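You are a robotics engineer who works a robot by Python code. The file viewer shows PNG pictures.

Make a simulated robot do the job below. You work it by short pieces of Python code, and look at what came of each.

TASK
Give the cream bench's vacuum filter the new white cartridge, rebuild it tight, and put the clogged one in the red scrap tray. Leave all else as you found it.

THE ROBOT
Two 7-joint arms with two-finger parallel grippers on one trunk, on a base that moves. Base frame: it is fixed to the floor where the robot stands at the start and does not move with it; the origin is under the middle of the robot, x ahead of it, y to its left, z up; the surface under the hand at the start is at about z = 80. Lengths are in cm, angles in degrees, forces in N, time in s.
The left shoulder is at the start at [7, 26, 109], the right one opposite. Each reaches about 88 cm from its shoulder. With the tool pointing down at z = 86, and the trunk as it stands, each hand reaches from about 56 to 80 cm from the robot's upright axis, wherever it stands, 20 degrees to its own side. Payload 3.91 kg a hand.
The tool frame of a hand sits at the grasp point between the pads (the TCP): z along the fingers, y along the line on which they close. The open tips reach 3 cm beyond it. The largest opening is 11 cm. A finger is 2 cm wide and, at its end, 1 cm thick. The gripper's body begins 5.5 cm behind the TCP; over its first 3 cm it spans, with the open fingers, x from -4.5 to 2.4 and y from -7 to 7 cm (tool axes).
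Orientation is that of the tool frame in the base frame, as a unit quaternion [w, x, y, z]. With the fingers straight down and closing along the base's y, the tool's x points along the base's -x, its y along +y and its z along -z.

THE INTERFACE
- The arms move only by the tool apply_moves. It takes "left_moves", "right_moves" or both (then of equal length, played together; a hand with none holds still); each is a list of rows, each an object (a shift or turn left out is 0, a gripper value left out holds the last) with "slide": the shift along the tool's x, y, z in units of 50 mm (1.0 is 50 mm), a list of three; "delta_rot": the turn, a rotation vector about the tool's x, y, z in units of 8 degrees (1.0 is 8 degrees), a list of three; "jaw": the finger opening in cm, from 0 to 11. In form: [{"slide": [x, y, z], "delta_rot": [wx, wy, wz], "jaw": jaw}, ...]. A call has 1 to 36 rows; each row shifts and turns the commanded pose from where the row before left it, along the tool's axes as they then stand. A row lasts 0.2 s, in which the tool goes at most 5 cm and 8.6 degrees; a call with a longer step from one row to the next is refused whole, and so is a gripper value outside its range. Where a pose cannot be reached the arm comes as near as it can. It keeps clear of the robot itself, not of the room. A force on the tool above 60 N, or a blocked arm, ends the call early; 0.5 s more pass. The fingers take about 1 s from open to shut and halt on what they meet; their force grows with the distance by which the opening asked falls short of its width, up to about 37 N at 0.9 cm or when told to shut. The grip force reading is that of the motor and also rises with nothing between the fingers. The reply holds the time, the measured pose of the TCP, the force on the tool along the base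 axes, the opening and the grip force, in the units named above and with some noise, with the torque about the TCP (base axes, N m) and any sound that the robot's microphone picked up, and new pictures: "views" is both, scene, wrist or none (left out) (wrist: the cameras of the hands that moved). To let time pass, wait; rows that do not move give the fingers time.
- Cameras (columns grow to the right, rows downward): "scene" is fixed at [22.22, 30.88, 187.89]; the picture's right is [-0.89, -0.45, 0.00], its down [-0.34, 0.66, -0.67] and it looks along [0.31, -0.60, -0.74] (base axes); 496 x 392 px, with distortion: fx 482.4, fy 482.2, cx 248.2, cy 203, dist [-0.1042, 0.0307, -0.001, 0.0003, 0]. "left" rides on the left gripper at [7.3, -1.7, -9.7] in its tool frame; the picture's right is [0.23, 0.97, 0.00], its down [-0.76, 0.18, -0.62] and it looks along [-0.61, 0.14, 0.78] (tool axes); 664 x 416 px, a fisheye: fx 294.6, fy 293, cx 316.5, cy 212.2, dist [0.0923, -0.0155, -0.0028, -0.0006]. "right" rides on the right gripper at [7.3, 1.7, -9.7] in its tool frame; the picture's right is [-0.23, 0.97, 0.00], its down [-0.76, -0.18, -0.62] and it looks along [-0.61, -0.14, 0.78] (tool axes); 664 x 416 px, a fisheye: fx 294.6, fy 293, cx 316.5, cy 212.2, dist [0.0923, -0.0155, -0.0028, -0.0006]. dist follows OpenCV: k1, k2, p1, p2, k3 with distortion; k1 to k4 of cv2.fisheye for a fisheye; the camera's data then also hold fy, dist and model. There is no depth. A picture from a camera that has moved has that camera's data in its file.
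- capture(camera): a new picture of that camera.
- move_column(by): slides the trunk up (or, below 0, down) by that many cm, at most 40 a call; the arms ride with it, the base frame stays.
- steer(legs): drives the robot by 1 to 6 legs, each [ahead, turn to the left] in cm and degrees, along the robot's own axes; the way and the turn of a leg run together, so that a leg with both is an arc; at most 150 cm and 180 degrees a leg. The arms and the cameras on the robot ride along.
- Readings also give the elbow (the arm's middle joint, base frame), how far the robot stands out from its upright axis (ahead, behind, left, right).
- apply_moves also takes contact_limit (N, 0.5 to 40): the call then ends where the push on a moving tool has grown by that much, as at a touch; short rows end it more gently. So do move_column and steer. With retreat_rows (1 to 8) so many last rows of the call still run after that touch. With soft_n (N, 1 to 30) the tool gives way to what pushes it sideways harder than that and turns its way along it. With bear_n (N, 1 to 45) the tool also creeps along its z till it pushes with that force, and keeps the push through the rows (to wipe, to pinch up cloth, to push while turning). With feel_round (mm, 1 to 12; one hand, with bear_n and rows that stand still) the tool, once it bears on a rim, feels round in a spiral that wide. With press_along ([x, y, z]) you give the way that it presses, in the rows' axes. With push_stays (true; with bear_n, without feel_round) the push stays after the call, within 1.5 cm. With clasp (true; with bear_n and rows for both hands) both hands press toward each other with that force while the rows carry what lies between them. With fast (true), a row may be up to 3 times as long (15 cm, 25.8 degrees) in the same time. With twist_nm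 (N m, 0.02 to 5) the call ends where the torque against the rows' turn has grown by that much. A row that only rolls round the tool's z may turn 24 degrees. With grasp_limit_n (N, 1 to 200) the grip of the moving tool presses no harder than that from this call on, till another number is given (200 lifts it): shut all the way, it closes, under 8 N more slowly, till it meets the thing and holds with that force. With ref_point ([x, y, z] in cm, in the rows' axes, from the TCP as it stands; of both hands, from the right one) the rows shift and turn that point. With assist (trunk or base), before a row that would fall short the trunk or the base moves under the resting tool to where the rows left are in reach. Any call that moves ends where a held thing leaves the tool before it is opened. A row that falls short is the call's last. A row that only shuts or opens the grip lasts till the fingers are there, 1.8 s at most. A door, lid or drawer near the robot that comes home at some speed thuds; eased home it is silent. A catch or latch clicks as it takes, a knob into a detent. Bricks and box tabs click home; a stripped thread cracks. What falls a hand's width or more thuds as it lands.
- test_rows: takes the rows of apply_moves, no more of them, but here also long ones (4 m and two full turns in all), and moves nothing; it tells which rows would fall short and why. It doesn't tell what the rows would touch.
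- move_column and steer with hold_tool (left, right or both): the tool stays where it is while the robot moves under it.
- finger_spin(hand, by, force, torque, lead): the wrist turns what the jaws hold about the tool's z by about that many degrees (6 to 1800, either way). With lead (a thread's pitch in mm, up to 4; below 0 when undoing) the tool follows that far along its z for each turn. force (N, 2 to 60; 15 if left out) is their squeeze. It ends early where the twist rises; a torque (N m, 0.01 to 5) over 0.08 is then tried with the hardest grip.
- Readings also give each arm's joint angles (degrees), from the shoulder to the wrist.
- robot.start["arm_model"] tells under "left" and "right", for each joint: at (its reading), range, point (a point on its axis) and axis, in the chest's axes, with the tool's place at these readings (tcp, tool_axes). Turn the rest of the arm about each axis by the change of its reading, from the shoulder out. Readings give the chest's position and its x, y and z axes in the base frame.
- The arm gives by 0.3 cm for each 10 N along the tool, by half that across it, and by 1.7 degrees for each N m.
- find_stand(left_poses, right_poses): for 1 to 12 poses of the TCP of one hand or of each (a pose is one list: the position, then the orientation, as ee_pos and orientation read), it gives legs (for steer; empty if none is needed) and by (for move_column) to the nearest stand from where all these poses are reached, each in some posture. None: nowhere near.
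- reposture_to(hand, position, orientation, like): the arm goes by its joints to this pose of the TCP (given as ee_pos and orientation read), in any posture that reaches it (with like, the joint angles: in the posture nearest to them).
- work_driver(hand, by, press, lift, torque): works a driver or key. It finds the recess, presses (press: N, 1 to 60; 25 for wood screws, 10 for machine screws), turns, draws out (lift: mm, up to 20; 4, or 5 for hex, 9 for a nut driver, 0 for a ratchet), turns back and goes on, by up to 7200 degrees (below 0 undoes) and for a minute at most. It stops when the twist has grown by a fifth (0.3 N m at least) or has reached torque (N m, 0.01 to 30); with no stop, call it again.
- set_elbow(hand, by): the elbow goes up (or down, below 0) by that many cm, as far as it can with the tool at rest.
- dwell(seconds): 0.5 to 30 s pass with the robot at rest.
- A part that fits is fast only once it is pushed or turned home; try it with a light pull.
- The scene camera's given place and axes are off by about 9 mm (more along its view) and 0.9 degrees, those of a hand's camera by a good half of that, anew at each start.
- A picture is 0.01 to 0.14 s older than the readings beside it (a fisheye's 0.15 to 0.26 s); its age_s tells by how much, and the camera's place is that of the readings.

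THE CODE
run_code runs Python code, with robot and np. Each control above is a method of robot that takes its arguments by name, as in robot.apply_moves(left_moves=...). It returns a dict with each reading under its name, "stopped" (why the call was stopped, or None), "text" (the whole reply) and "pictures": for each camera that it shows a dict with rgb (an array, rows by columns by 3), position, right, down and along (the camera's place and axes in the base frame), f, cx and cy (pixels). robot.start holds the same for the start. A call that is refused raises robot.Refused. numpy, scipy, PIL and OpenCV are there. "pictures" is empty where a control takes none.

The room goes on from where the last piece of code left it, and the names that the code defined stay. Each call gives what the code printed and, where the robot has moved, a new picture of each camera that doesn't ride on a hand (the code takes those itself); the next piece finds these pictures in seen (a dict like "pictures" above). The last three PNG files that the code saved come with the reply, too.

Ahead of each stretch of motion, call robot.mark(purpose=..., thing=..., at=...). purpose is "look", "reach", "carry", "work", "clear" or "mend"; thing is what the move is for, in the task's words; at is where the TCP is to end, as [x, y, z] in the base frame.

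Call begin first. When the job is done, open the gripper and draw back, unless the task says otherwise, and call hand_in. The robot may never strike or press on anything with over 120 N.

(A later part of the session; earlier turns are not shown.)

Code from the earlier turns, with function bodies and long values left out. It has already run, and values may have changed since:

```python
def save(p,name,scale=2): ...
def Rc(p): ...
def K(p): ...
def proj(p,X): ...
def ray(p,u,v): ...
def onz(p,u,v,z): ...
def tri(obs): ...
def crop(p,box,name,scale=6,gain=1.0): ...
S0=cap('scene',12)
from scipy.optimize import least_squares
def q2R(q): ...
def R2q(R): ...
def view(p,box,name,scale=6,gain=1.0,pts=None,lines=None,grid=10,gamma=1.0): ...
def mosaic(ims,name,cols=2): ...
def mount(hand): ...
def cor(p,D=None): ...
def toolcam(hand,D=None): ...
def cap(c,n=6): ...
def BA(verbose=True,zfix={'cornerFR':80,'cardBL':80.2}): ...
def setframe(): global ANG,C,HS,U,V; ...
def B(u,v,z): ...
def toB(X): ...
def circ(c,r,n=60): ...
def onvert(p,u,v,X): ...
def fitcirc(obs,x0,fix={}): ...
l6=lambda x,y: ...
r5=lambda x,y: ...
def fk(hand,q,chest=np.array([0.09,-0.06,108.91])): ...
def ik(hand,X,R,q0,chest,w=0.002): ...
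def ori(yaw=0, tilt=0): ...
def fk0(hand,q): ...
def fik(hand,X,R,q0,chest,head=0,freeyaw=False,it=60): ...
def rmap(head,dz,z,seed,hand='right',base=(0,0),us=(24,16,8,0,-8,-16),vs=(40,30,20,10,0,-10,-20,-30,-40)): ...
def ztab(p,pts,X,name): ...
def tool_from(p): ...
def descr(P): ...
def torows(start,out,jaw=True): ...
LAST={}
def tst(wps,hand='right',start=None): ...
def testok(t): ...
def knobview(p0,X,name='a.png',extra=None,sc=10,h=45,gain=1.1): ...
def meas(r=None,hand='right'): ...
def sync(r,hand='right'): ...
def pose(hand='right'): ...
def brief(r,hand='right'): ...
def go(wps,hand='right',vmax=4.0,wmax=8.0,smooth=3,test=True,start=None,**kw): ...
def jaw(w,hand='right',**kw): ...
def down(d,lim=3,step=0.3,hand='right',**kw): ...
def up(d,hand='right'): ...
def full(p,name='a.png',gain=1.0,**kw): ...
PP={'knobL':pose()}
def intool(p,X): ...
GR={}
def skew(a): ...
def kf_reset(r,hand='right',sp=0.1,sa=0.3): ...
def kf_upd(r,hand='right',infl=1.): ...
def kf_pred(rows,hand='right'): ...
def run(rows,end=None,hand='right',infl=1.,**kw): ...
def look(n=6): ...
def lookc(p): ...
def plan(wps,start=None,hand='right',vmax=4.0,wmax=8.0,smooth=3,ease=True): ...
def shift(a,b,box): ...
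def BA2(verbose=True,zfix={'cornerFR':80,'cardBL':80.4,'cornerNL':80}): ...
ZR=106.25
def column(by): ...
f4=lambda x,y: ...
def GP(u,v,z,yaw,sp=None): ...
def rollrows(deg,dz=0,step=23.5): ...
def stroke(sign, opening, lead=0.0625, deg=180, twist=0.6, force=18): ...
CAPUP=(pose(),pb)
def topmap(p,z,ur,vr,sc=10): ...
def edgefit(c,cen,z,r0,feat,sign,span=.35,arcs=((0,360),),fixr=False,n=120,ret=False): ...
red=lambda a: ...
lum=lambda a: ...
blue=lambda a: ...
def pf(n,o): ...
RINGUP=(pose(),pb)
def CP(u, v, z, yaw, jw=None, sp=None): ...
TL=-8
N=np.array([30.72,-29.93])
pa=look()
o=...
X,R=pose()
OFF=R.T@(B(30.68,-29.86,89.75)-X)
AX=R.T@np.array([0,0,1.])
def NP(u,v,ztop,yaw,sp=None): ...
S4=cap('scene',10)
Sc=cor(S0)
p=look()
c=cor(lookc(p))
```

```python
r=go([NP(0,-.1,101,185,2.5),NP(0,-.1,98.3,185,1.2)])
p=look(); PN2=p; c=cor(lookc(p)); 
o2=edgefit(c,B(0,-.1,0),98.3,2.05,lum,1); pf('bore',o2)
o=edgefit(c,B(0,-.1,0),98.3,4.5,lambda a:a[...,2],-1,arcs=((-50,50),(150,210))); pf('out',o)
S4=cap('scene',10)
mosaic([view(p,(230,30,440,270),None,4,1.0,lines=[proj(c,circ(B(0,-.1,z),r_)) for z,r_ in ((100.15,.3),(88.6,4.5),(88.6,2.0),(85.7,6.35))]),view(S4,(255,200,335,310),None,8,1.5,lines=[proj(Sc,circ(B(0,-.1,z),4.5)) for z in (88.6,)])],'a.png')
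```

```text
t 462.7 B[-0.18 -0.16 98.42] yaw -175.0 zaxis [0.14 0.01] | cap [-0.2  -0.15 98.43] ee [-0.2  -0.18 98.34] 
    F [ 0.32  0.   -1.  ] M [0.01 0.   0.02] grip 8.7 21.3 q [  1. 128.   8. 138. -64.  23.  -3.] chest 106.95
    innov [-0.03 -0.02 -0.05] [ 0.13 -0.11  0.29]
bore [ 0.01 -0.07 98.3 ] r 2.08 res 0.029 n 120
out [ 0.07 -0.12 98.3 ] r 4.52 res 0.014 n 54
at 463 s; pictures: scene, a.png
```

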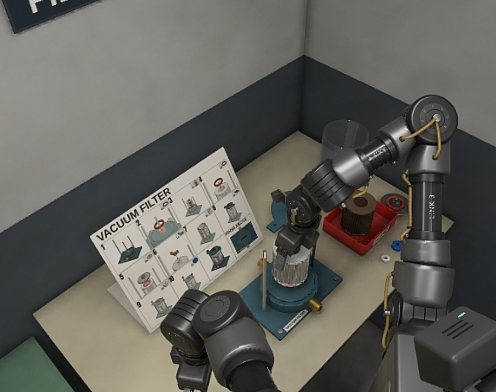

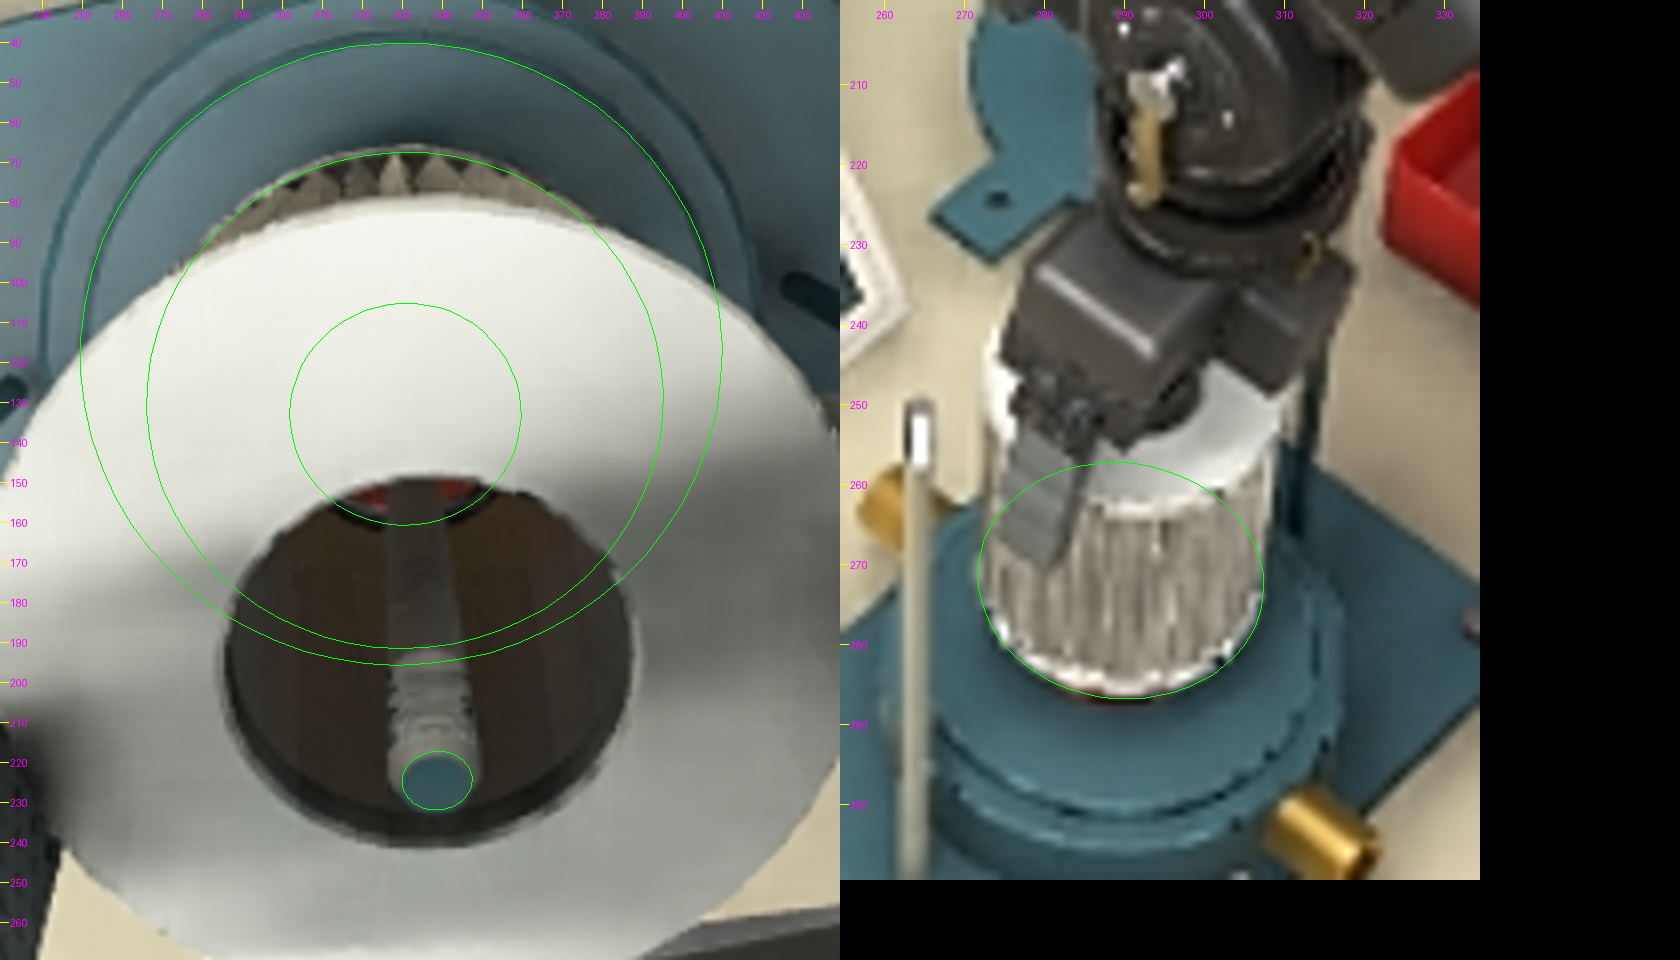

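```python
r=down(3.0,7,0.25)
p=look(); c=cor(lookc(p)); zt=pose()[0][2]-0.13
o2=edgefit(c,B(0,-.1,0),zt,2.05,lum,1); pf('bore',o2)
S4=cap('scene',10)
mosaic([view(p,(230,30,440,270),None,4,1.0,lines=[proj(c,circ(B(0,-.1,z),r_)) for z,r_ in ((100.15,.3),)]),view(S4,(255,200,335,310),None,8,1.5,lines=[proj(Sc,circ(B(0,-.1,z),4.5)) for z in (86.2,)])],'a.png')
```

```text
t 465.7 B[-0.16 -0.17 95.82] yaw -175.0 zaxis [0.14 0.01] | cap [-0.17 -0.12 95.79] ee [-0.06 -0.26 95.85] 
    F [-0.19  0.57 -1.6 ] M [-0.01  0.02  0.  ] grip 8.7 21.0 q [ -2. 126.   8. 139. -63.  18.  -2.] chest 106.95
   >> stopped in row 12 (right hand): the force on the tool changed by as much as was asked; the commanded pose now lies on the row's line, as far along as the tool got ["stopped in row 12 (right hand): the force on the tool changed by as much as was asked; the commanded pose now lies on the row's line, as far along as the tool got"]
    innov [ 0.07 -0.04  0.4 ] [ 0.19 -0.08  0.21]
bore [ 0.05 -0.08 95.69] r 2.08 res 0.033 n 111
at 466 s; pictures: scene, a.png
```

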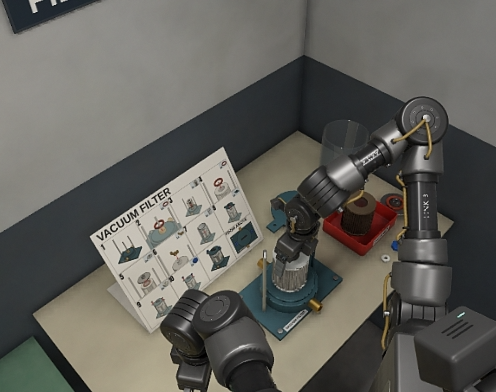

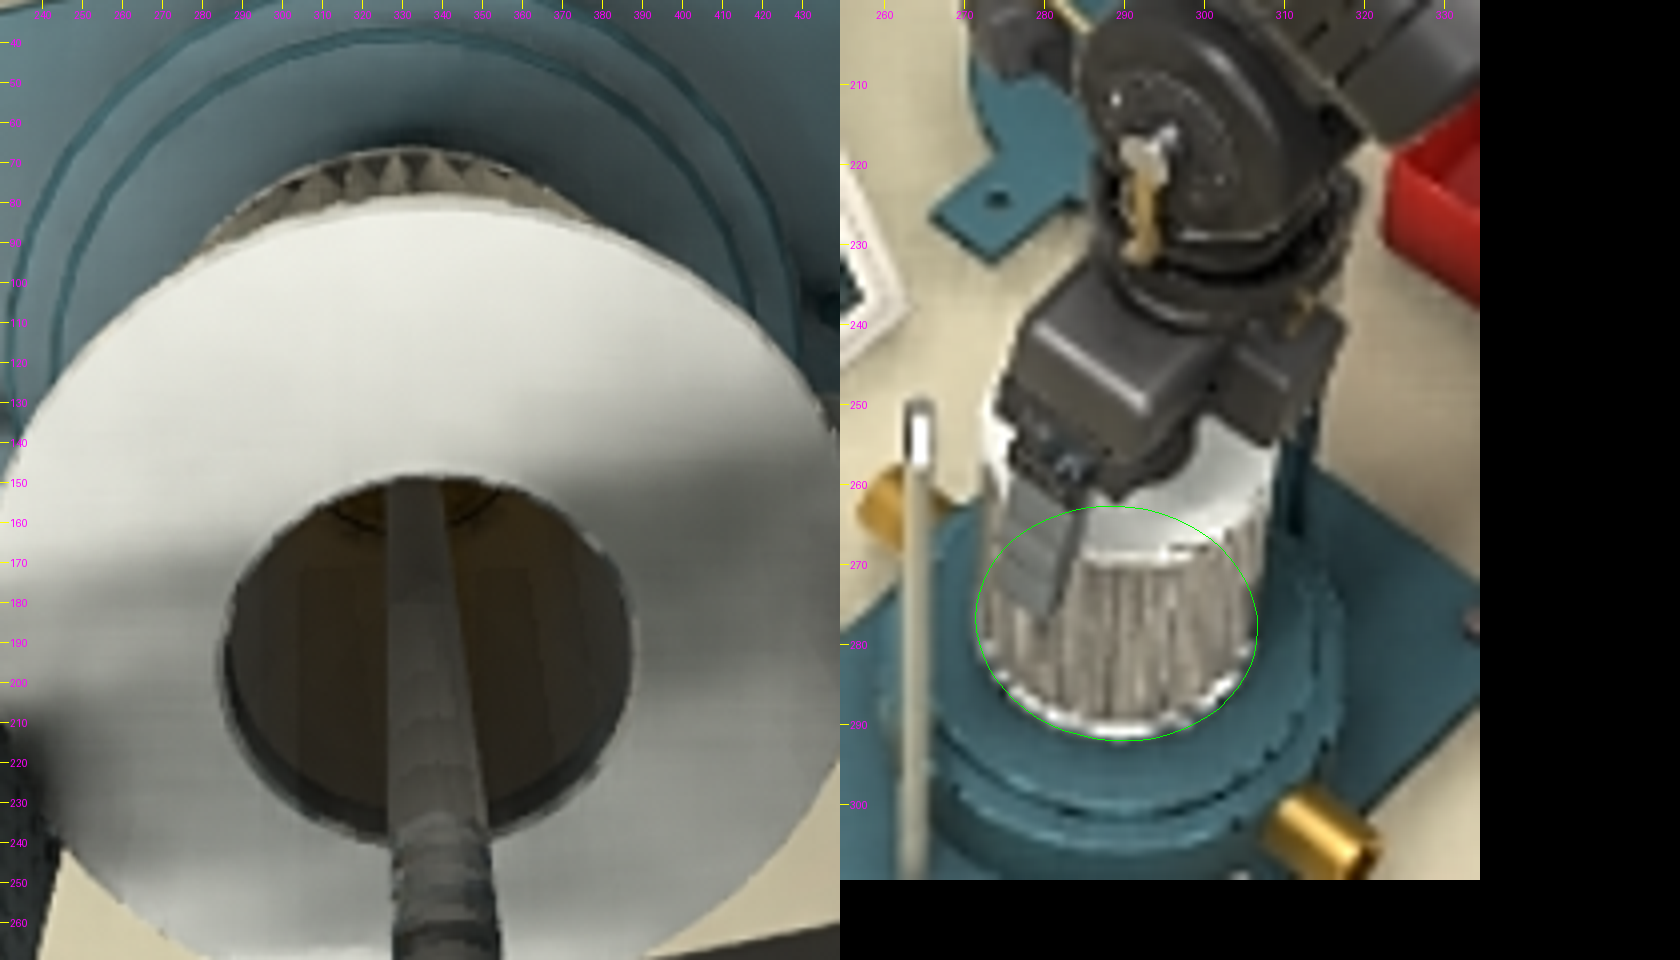

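```python
robot.mark(purpose='clear',thing='new white cartridge',at=up(6).tolist())
r=jaw(10.4)
robot.mark(purpose='reach',thing='upper seal ring',at=PP['ring'][0].tolist())
X,R=pose(); b=toB(PP['ring'][0])
r=go([(up(5),R,None,2.0),(B(0,-1,111.5),ori(182,-3),10.4),(B(0,-20,111.5),ori(180),8),(B(-3,-42,101),ori(180),6.5),(B(b[0],b[1],93),ori(180),6.4),(B(b[0],b[1],88),ori(180),6.4,1.8)])
p=look(); c=cor(lookc(p))
o=edgefit(c,B(b[0],b[1],0),81.95,2.8,red,-1,arcs=((-110,110),)); pf('ring',o)
view(p,(200,20,450,240),'a.png',4,1.2,lines=[proj(c,circ(o[0],o[1]))])
S4=cap('scene',10); view(S4,(255,200,335,310),'b.png',8,1.4,lines=[proj(Sc,circ(B(0,-.1,z),4.5)) for z in (95.8,)])
```

```text
t 466.2 B[-0.14 -0.18 95.81] yaw -174.9 zaxis [0.14 0.01] | cap [-0.13 -0.13 95.78] ee [-0.04 -0.27 95.84] 
    F [-0.71 -0.12 -0.47] M [ 0.05 -0.02  0.  ] grip 10.39 0.1 q [ -2. 126.   8. 139. -63.  18.  -2.] chest 106.95
    innov [ 0.07 -0.03 -0.01] [ 0.18 -0.06  0.19]
t 471.4 B[ -3.51 -45.27  87.96] yaw -180.0 zaxis [0. 0.] | cap [ -3.53 -45.31  87.89] ee [ -3.45 -45.36  87.95] 
    F [-0.6   0.22  0.6 ] M [ 0.01 -0.01 -0.02] grip 6.48 0.2 q [ 38. 125. -81.  80. -57.  32. -88.] chest 106.91
    innov [ 0.05 -0.09 -0.08] [-0.15 -0.05  0.14]
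ring [ -3.36 -45.14  81.95] r 2.74 res 0.010 n 73
at 471 s; pictures: scene, a.png, b.png
```

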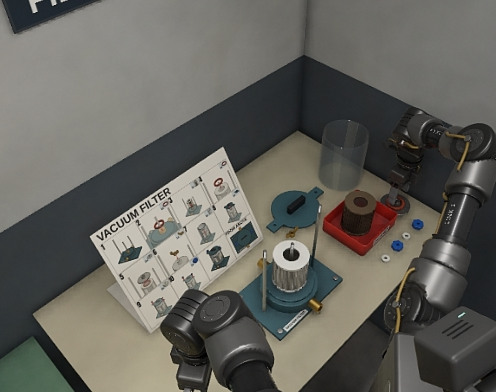

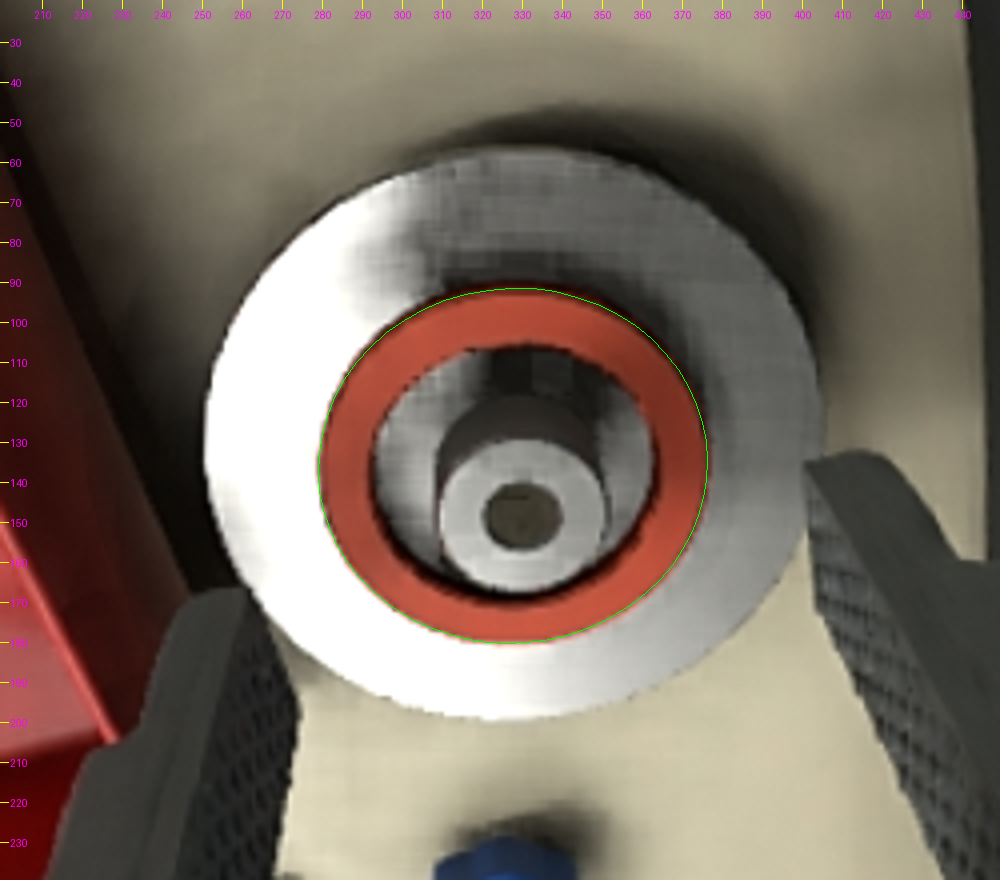

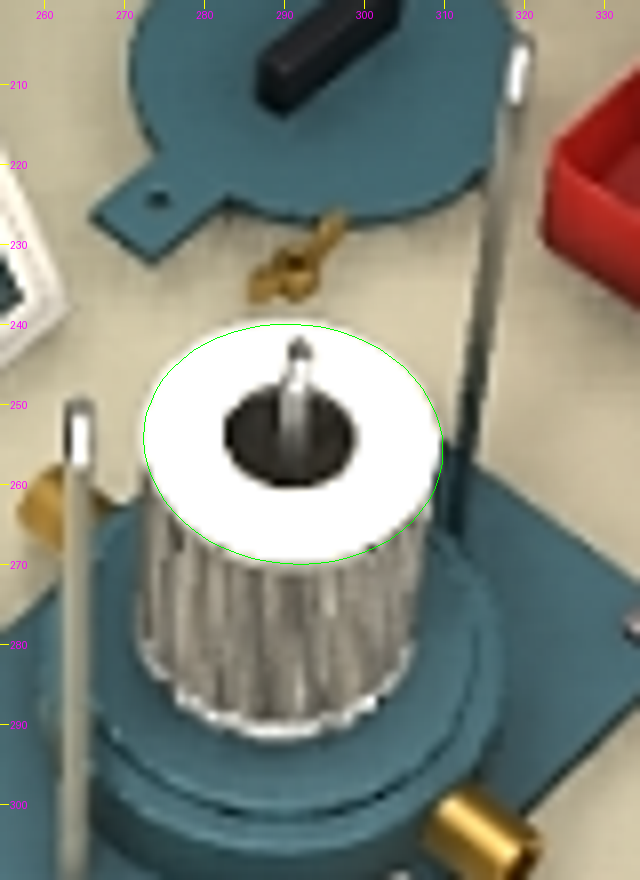

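```python
r=go([(B(-3.45,-45.15,85.1),ori(180),6.4,1.2)])
r=down(0.7,2.5,0.14)
r=jaw(0,grasp_limit_n=10,infl=2); pa=look()
robot.mark(purpose='carry',thing='upper seal ring',at=B(0,-.1,99).tolist())
X,R=pose(); print('grip',r['right_grip_width'])
assert abs(r['right_grip_width']-5.54)<.15
r=go([(up(4),R,None,1.5),(B(-2.5,-42,98),ori(180)),(B(0,-22,111),ori(180)),(B(0,-2,111.5),ori(180)),(B(0,-.1,108),ori(180),None,2.5),(B(0,-.1,102),ori(180),None,1.5)],vmax=3.8)
p=look(); c=cor(lookc(p)); PR2=p
zr=pose()[0][2]-2.6
o=edgefit(c,pose()[0],zr,2.8,red,-1,arcs=((-60,60),(120,240))); pf('ring out',o)
oi=edgefit(c,pose()[0],zr,2.03,red,1); pf('ring in',oi)
oc=edgefit(c,B(0,-.1,0),95.85,4.47,lum,0,arcs=((40,100),(260,320),(170,190))); pf('cart',oc)
mosaic([view(q,(220,40,450,260),None,4,1.0) for q in (RINGUP[1],p)],'a.png')
```

```text
t 472.6 B[ -3.45 -45.16  85.08] yaw -180.0 zaxis [0. 0.] | cap [ -3.37 -45.2   84.96] ee [ -3.53 -45.19  85.12] 
    F [ 0.8 -1.1  0.3] M [-0.01  0.02 -0.01] grip 6.48 0.2 q [ 40. 123. -84.  81. -55.  30. -87.] chest 106.91
    innov [-0.   -0.04 -0.06] [-0.11 -0.05  0.15]
t 474.4 B[ -3.51 -45.15  84.65] yaw -180.0 zaxis [ 0. -0.] | cap [ -3.67 -45.12  84.61] ee [ -3.54 -45.12  84.69] 
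    F [-0.26  0.44  1.1 ] M [ 0.06 -0.01  0.  ] grip 6.48 0.2 q [ 41. 123. -85.  81. -54.  30. -86.] chest 106.91
   >> stopped in row 5 (right hand): the force on the tool changed by as much as was asked; the commanded pose now lies on the row's line, as far along as the tool got ["stopped in row 5 (right hand): the force on the tool changed by as much as was asked; the commanded pose now lies on the row's line, as far along as the tool got"]
    innov [-0.16  0.04  0.27] [-0.16 -0.03  0.15]
t 475.7 B[ -3.52 -45.14  84.65] yaw -180.0 zaxis [ 0. -0.] | cap [ -3.68 -45.11  84.6 ] ee [ -3.55 -45.11  84.69] 
    F [0.14 0.02 0.96] M [ 0.03 -0.04 -0.01] grip 5.55 8.9 q [ 41. 123. -85.  81. -54.  30. -86.] chest 106.91
    innov [-0.11  0.03 -0.  ] [-0.02  0.03  0.17]
grip 5.55
t 481.1 B[ -0.    -0.07 101.85] yaw -180.0 zaxis [-0. -0.] | cap [ -0.08   0.02 101.71] ee [  0.09  -0.08 101.79] 
    F [ 0.25  0.19 -0.1 ] M [-0.01  0.03 -0.01] grip 5.55 9.6 q [ -0. 133.   9. 129. -65.  37.  -5.] chest 106.94
    innov [ 0.    0.07 -0.25] [0.06 0.07 0.14]
ring out [ 0.18 -0.07 99.25] r 2.83 res 0.019 n 82
ring in [ 0.09 -0.06 99.25] r 2.02 res 0.015 n 120
cart [ 0.02 -0.09 95.85] r 4.47 res 0.019 n 45
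at 481 s; pictures: scene, a.png
```

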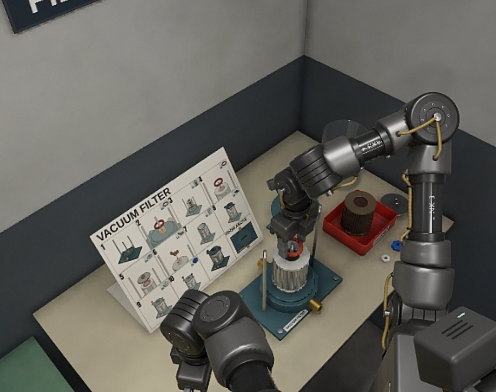

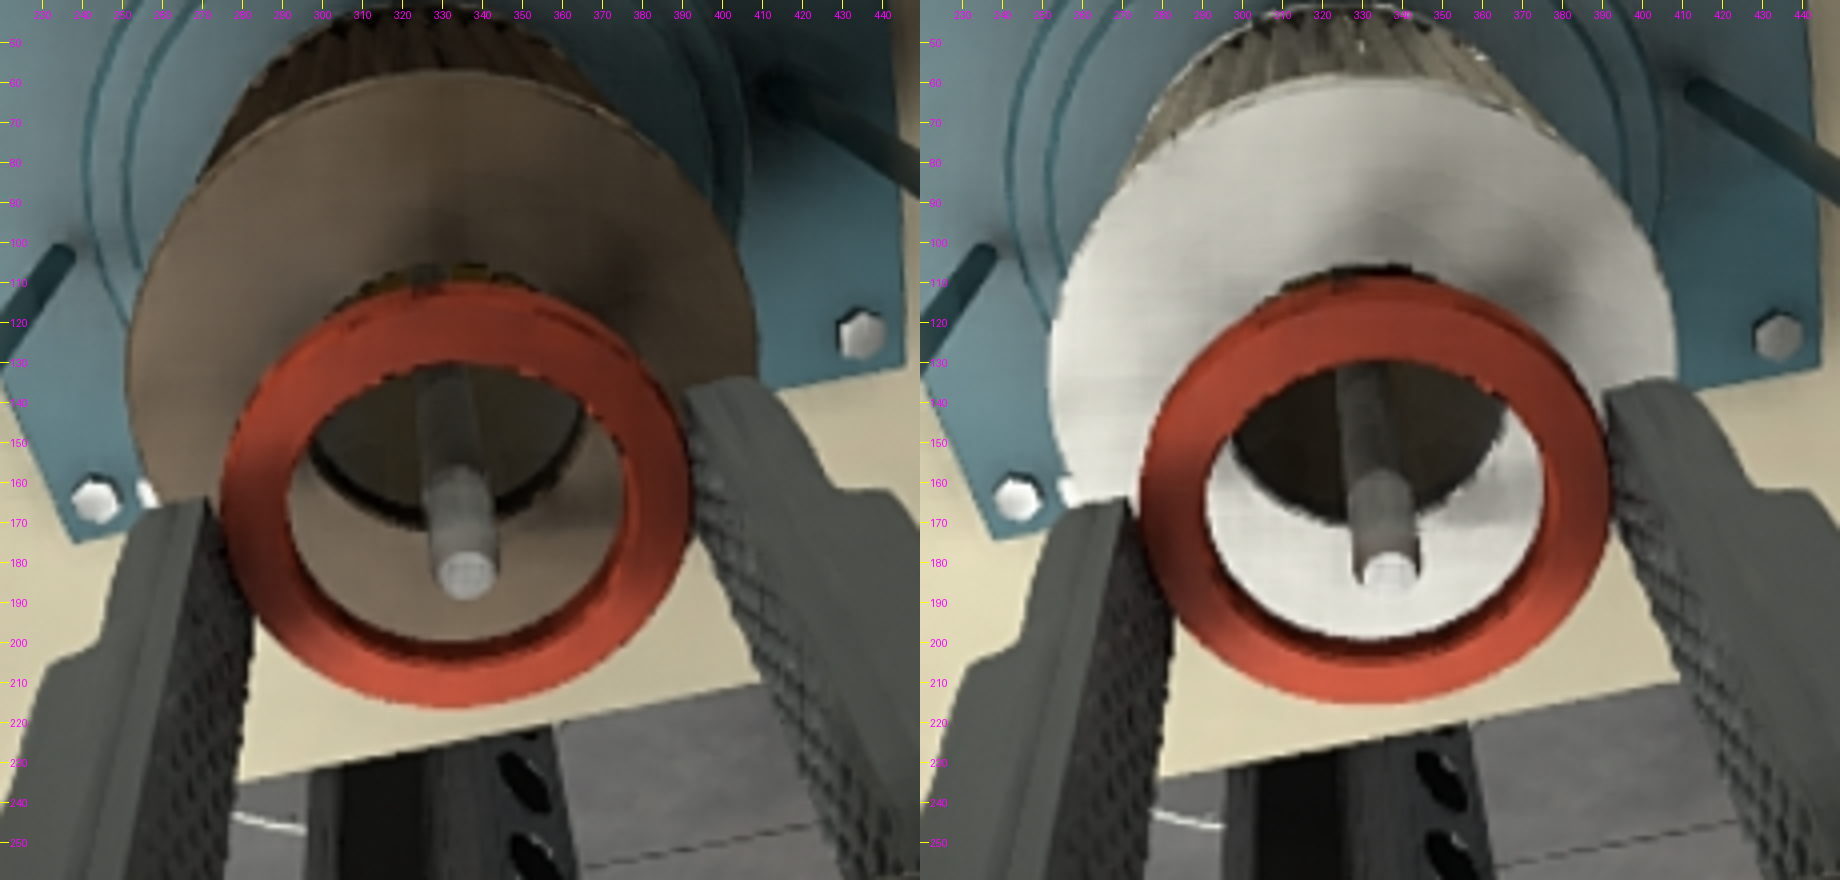

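```python
X,R=pose(); T=X-0.05*U; T[2]=99.4
r=go([(T,ori(180),None,1.2)])
r=down(0.8,2.5,0.15)
pa=look()
robot.mark(purpose='clear',thing='upper seal ring',at=up(5).tolist())
r=jaw(6.5); pb=look(); c=cor(lookc(pb)); z0=pose()[0][2]-3.05
oi=edgefit(c,pose()[0],z0+.45,2.03,red,1); pf('ring in',oi)
oc=edgefit(c,B(0,-.1,0),z0,4.47,lum,0,arcs=((30,70),(290,330),(160,200))); pf('cart',oc)
mosaic([view(q,(220,50,450,260),None,4,1.0) for q in (GR['ring'][1],pb)],'a.png')
```

```text
t 482.3 B[-0.04 -0.07 99.41] yaw -180.0 zaxis [-0.  0.] | cap [-0.   -0.06 99.41] ee [ 0.   -0.08 99.46] 
    F [-0.89  0.44  0.1 ] M [0.02 0.01 0.02] grip 5.55 9.3 q [ -2. 131.   8. 131. -64.  33.  -3.] chest 106.94
    innov [ 0.05 -0.01  0.04] [0.08 0.04 0.28]
t 483.9 B[-0.03 -0.07 99.07] yaw -180.0 zaxis [-0.  0.] | cap [-0.   -0.02 99.12] ee [-0.02 -0.14 99.02] 
    F [-0.22  0.35  1.3 ] M [-0.    0.01 -0.03] grip 5.55 9.0 q [ -2. 130.   8. 131. -64.  32.  -3.] chest 106.94
   >> stopped in row 5 (right hand): the force on the tool changed by as much as was asked; the commanded pose now lies on the row's line, as far along as the tool got ["stopped in row 5 (right hand): the force on the tool changed by as much as was asked; the commanded pose now lies on the row's line, as far along as the tool got"]
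    innov [ 0.03 -0.01  0.32] [0.04 0.03 0.25]
t 484.4 B[-0.02 -0.08 99.07] yaw -179.9 zaxis [-0.  0.] | cap [ 0.01 -0.04 99.12] ee [ 0.   -0.15 99.02] 
    F [0.24 0.06 1.02] M [0.01 0.03 0.01] grip 6.54 0.1 q [ -2. 130.   8. 131. -64.  32.  -3.] chest 106.94
    innov [ 0.04 -0.02  0.  ] [0.03 0.03 0.23]
ring in [ 0.07 -0.07 96.47] r 2.02 res 0.015 n 112
cart [-0.14 -0.08 96.02] r 4.56 res 0.043 n 41
at 484 s; pictures: scene, a.png
```

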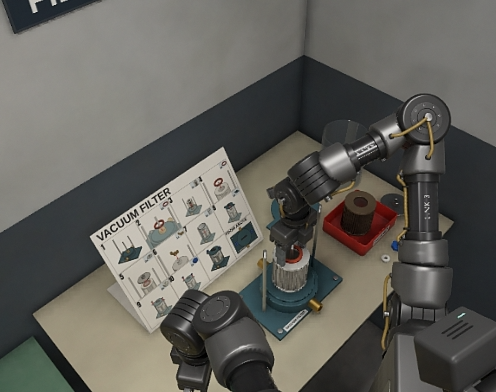

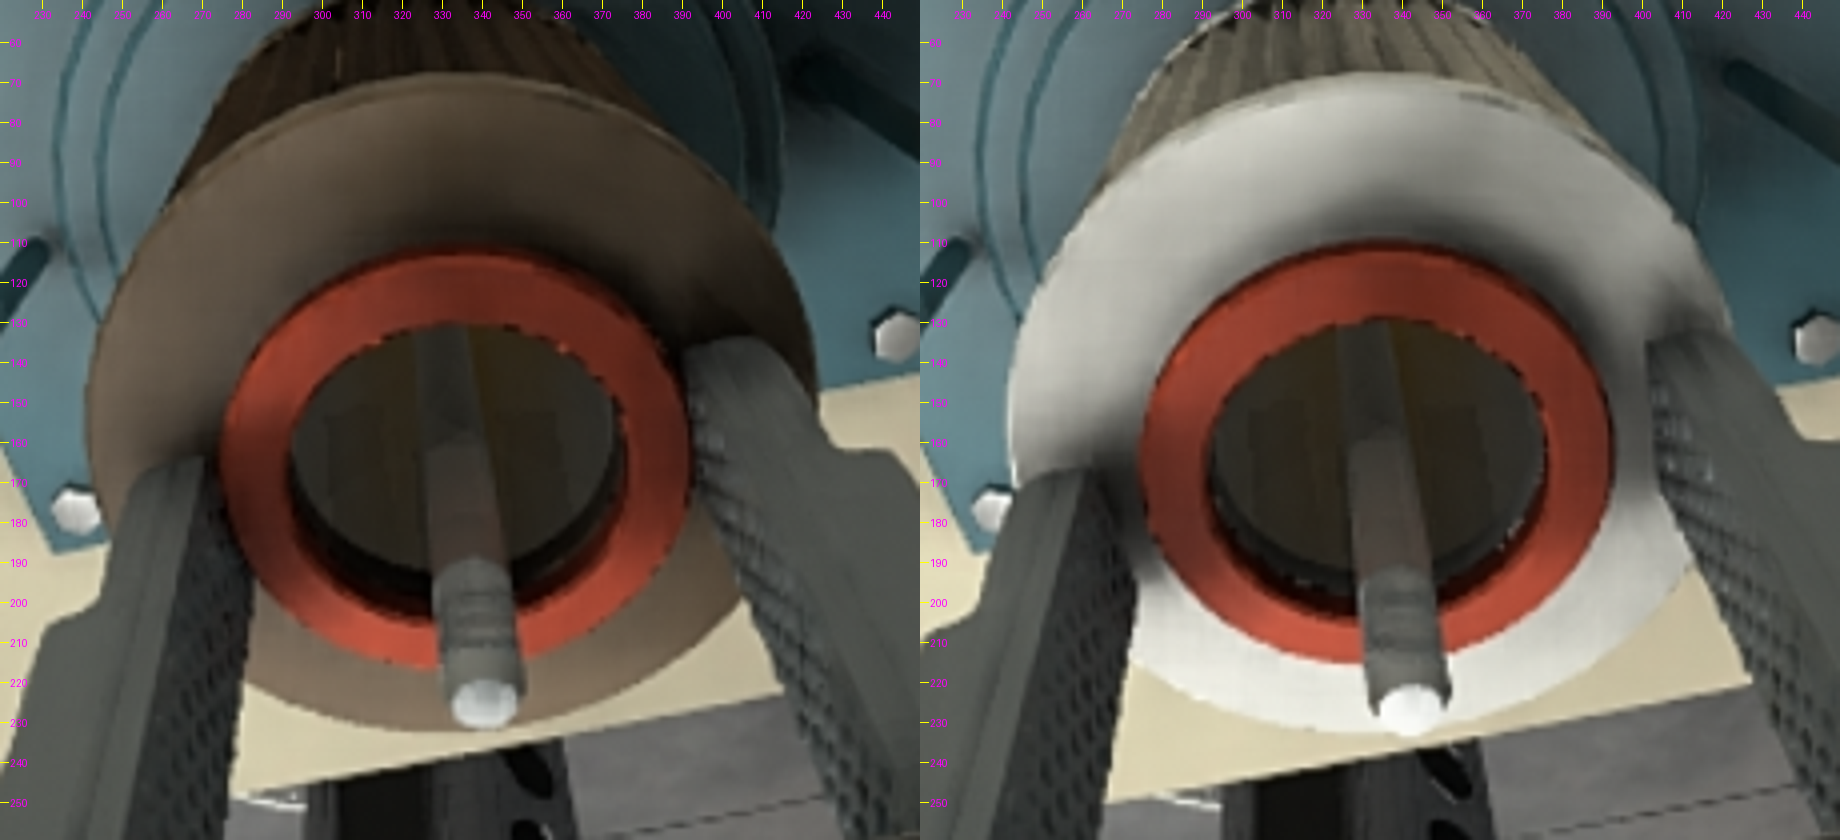

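```python
robot.mark(purpose='reach',thing='cap of the cartridge',at=PP['cap'][0].tolist())
X,R=pose()
r=go([(up(4),R,None,2.0),(B(0,-1,111.5),ori(180),6),(B(0,-20,111.5),ori(180),5),(B(-3,-42,101),ori(180),4),(B(-3.45,-45.15,93),ori(180),3.8),(B(-3.45,-45.15,88),ori(180),3.8,1.8)])
p=look(); c=cor(lookc(p))
o=edgefit(c,B(-3.45,-45.15,0),82.85,0.52,lum,1,span=.25); pf('hole',o)
view(p,(270,90,400,200),'a.png',8,1.1,lines=[proj(c,circ(o[0],o[1]))])
```

```text
t 489.2 B[ -3.44 -45.16  87.96] yaw -180.0 zaxis [0. 0.] | cap [ -3.47 -45.19  87.89] ee [ -3.38 -45.21  87.97] 
    F [ 0.38  0.44 -0.4 ] M [-0.02  0.03  0.  ] grip 3.86 0.0 q [ 38. 125. -80.  80. -58.  32. -88.] chest 106.99
    innov [ 0.03 -0.05 -0.07] [ 0.21 -0.11  0.04]
hole [ -3.71 -45.21  82.85] r 0.53 res 0.008 n 120
at 489 s; pictures: scene, a.png
```

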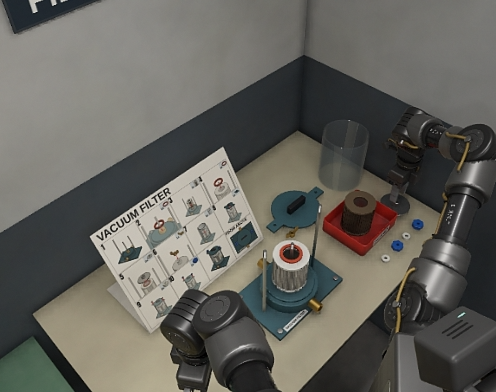

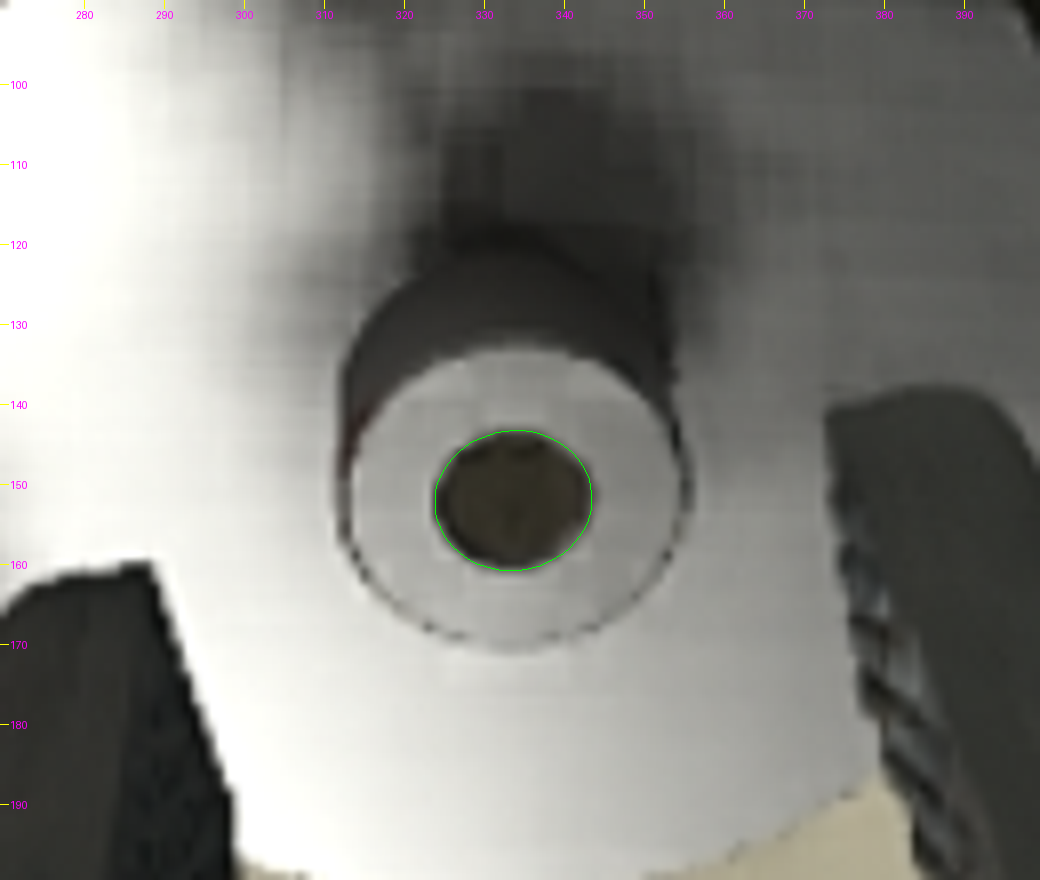

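```python
r=go([(B(-3.65,-45.21,86),ori(180),3.7,1.5),(B(-3.65,-45.21,84.75),ori(180),3.7,.8)])
r=jaw(0,grasp_limit_n=30,infl=2); pa=look()
assert abs(r['right_grip_width']-2.32)<.15
robot.mark(purpose='carry',thing='cap of the cartridge',at=B(0,-.1,100.1).tolist())
X,R=pose()
r=go([(up(6),R,None,1.8),(B(-2.5,-42,100),ori(180)),(B(0,-24,112.5),ori(180)),(B(0,-2,113),ori(180)),(B(0,-.12,110.5),ori(180),None,2.5),(B(0,-.12,106.6),ori(180),None,1.3)],vmax=3.8)
p=look(); PC2=p
mosaic([view(q,(110,20,600,280),None,3,1.0,grid=20) for q in (CAPUP[1],p)],'a.png',1)
for q in (GR['cap'][1],CAPUP[1],p):
    tc=toolcam('right'); tc['rgb']=q['rgb']
    c=cor(q); T,R=tool_from(q); o=edgefit(c,T,T[2]-1.85,0.52,lum,1,span=.25,arcs=((-100,100),)); print('hole in tool',R.T@(o[0]-T),o[1:])
```

```text
t 491.2 B[ -3.65 -45.23  84.75] yaw 180.0 zaxis [-0. -0.] | cap [ -3.71 -45.28  84.68] ee [ -3.59 -45.28  84.78] 
    F [0.16 0.16 0.2 ] M [-0.03  0.01  0.01] grip 3.89 0.2 q [ 41. 122. -85.  80. -55.  30. -87.] chest 106.99
    innov [ 0.   -0.07 -0.02] [ 0.08  0.31 -0.07]
t 492.2 B[ -3.65 -45.23  84.75] yaw -180.0 zaxis [-0. -0.] | cap [ -3.7  -45.27  84.74] ee [ -3.58 -45.26  84.75] 
    F [0.13 0.18 0.53] M [0.05 0.02 0.  ] grip 2.32 27.8 q [ 41. 123. -85.  81. -55.  29. -87.] chest 106.99
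    innov [ 0.01 -0.04  0.  ] [-0.04  0.13 -0.02]
t 497.4 B[  0.07  -0.11 106.51] yaw 180.0 zaxis [-0. -0.] | cap [  0.19  -0.12 106.36] ee [  0.11  -0.1  106.38] 
    F [-0.13  0.69 -0.6 ] M [0.01 0.01 0.01] grip 2.32 27.2 q [  3. 138.   9. 124. -67.  44. -10.] chest 106.95
    innov [ 0.15  0.01 -0.23] [ 0.1   0.08 -0.06]
hole in tool [-0.13 -0.03  1.85] (np.float64(0.5433417024538407), np.float64(0.008618431094891132), np.int64(62))
hole in tool [-0.14 -0.03  1.85] (np.float64(0.5417344983126732), np.float64(0.007845949356951043), np.int64(67))
hole in tool [-0.07 -0.03  1.85] (np.float64(0.544572931933256), np.float64(0.008796262028536228), np.int64(67))
at 497 s; pictures: scene, a.png
```

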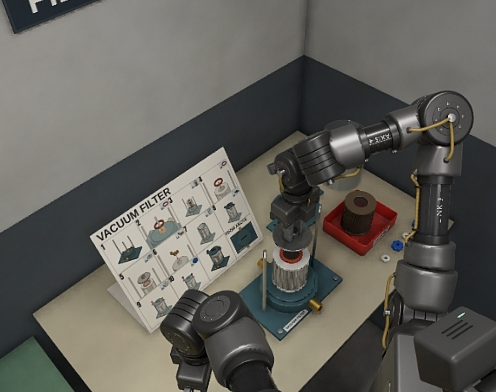

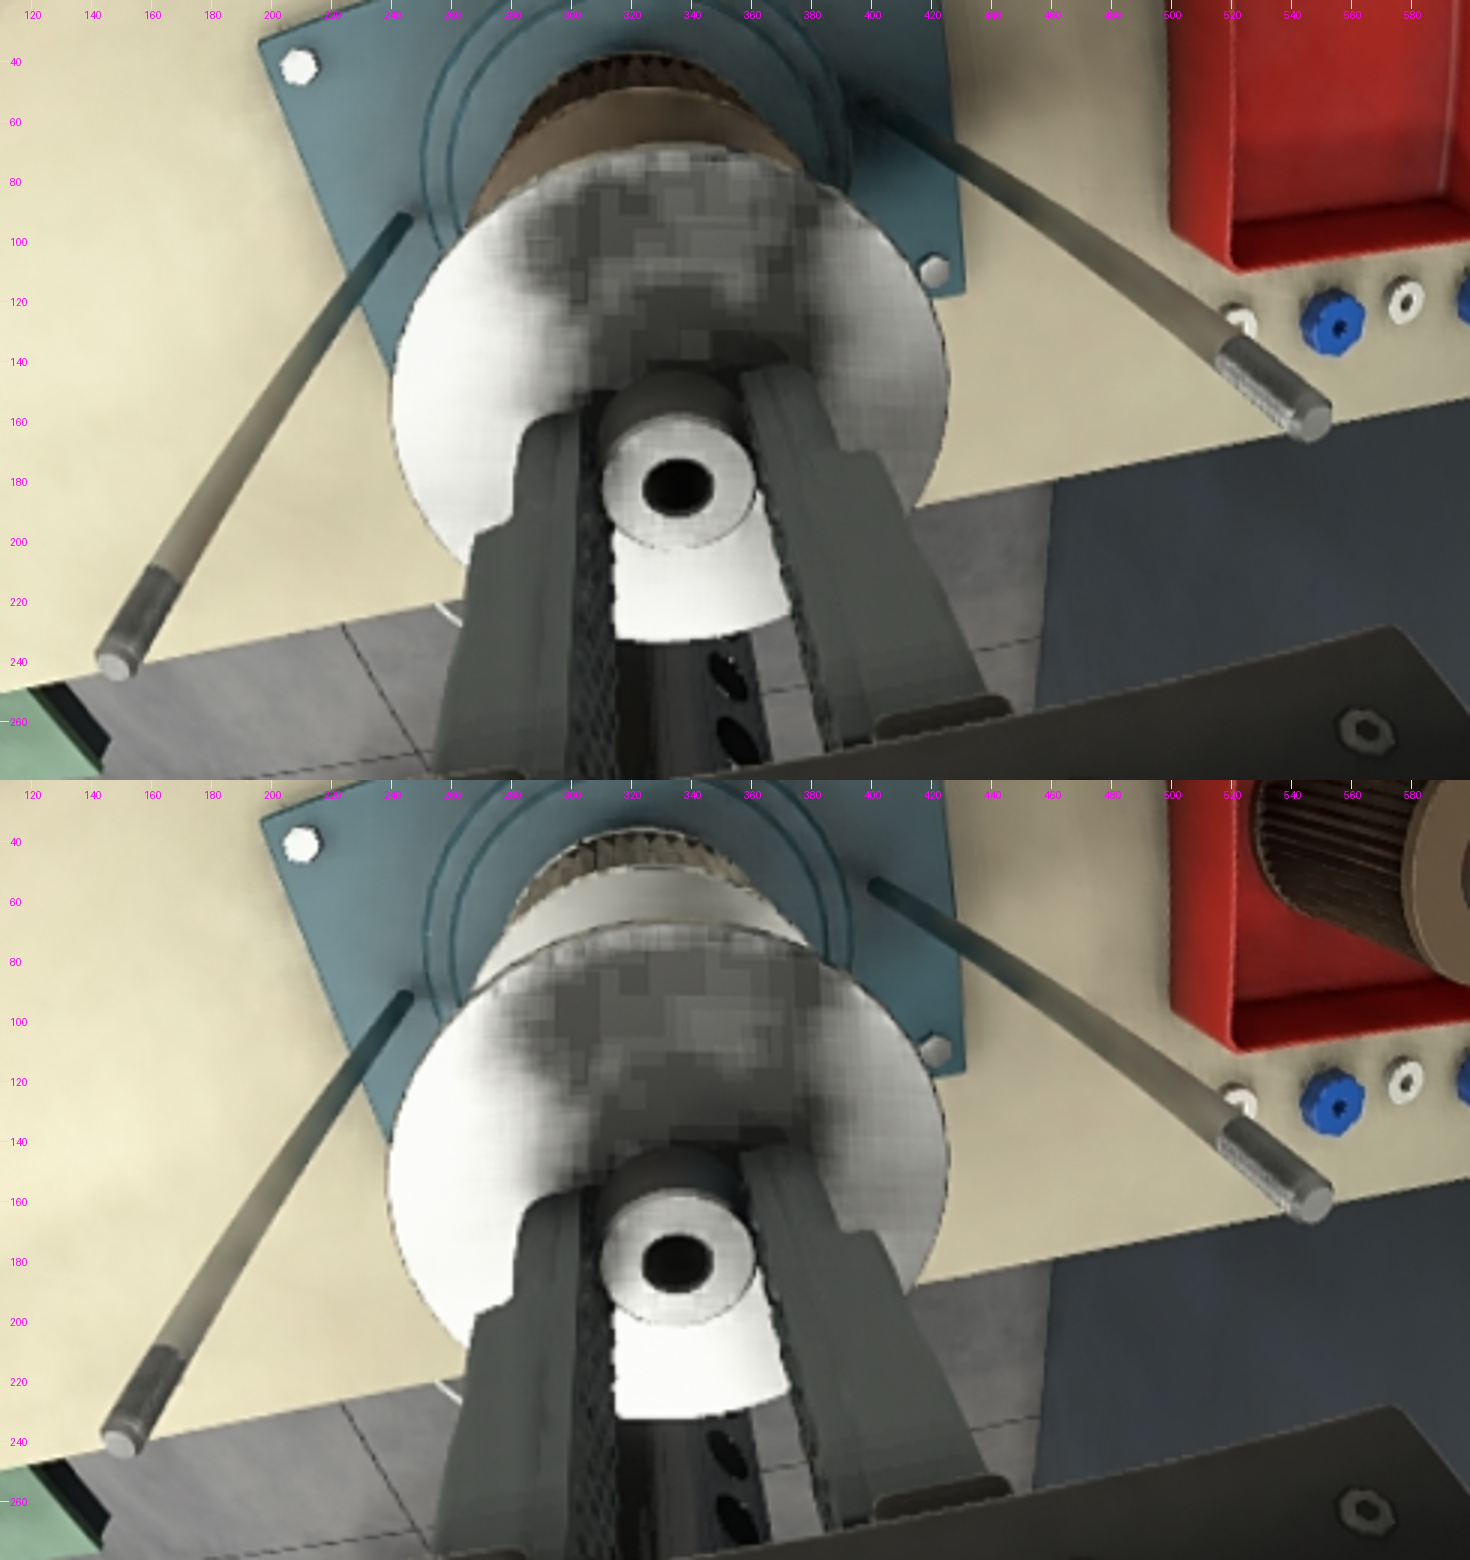

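```python
def axis_from_tips(p,l,r_):
    c=cor(lookc(p))
    z=least_squares(lambda z:np.linalg.norm(onz(c,*l,z[0])-onz(c,*r_,z[0]))-2*HS,[ZR]).x[0]
    a,b=onz(c,*l,z),onz(c,*r_,z); d=toB(a)-toB(b)
    return (a+b)/2,np.degrees(np.arctan2(-d[0],d[1]))
a0,y0=axis_from_tips(CAPUP[1],(147.3,241.7),(547,160.7)); a1,y1=axis_from_tips(PC2,(149.3,241),(547.7,160.3))
X,R=pose(); print('ref',R.T@(a0-X),y0,'now',R.T@(a1-X),y1)
```

```text
ref [-0.08 -0.07  0.28] 0.05065902454304572 now [-0.11  0.02  0.33] 0.04192126186008108
at 497 s; pictures: none, as the robot has not moved
```

```python
X,R=pose(); T=X+R@np.array([-0.01,0.05,0]); 
r=go([(T-[0,0,.6],R,None,.6),(np.array([T[0],T[1],99.6]),R,None,.5)],smooth=1.01,contact_limit=6)
p=look(); mosaic([view(q,(230,40,440,250),None,4,1.0) for q in (GR['cap'][1],p)],'a.png')
```

```text
t 499.6 B[ -0.02  -0.16 103.12] yaw 180.0 zaxis [-0. -0.] | cap [ -0.19  -0.25 103.1 ] ee [ -0.07  -0.1  103.15] 
    F [-1.18  0.97 -0.6 ] M [ 0.08  0.06 -0.02] grip 2.32 27.8 q [  1. 134.   8. 128. -65.  39.  -6.] chest 106.95
   >> stopped in row 9 (right hand): the force on the tool changed by as much as was asked; the commanded pose now lies on the row's line, as far along as the tool got ["stopped in row 9 (right hand): the force on the tool changed by as much as was asked; the commanded pose now lies on the row's line, as far along as the tool got"]
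    innov [-0.19 -0.02  1.1 ] [ 0.17  0.05 -0.01]
at 500 s; pictures: scene, a.png
```

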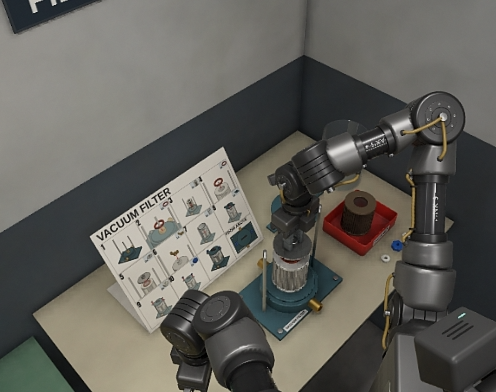

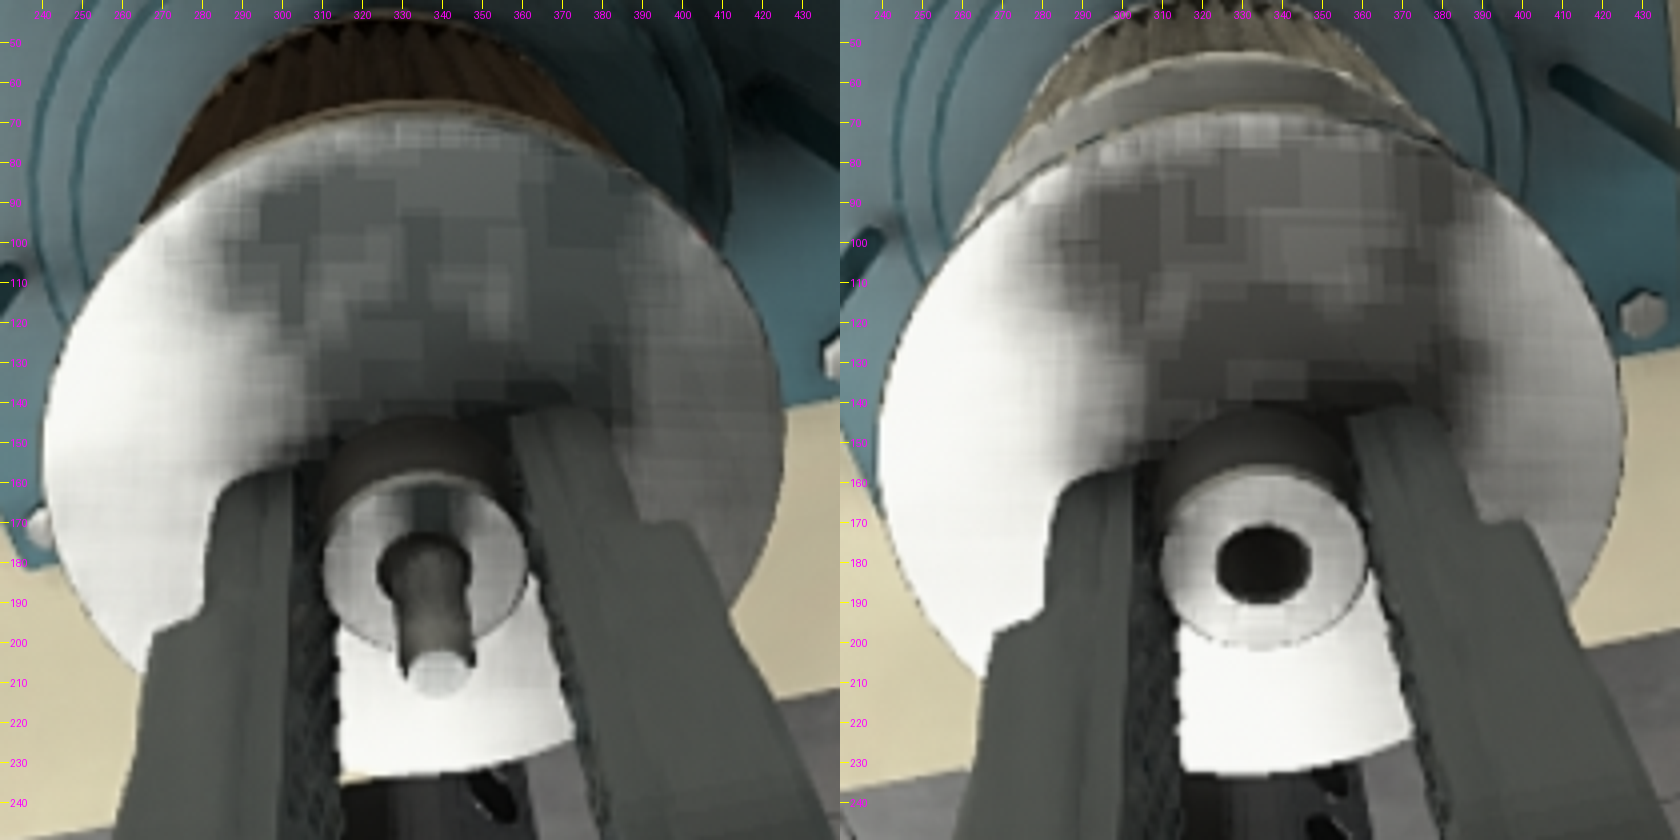

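```python
PC3=p; c=cor(lookc(p))
ims=[]
for s in (1,-1):
    u,v=proj(c,B(0,s*HS,ZR)); ims.append(view(p,(u-25,v-25,u+25,v+25),None,14,1.1,lines=[proj(c,circ(B(0,s*HS,ZR),.3))])); print(u,v)
mosaic(ims,'a.png'); print(LAST['r']['right_wrist_force'],LAST['r'].get('right_mean force'))
```

```text
114.54080845815935 296.19576288534546
596.8974975461092 207.40439288260418
[-0.8, 1.3, -0.6] None
at 500 s; pictures: a.png
```

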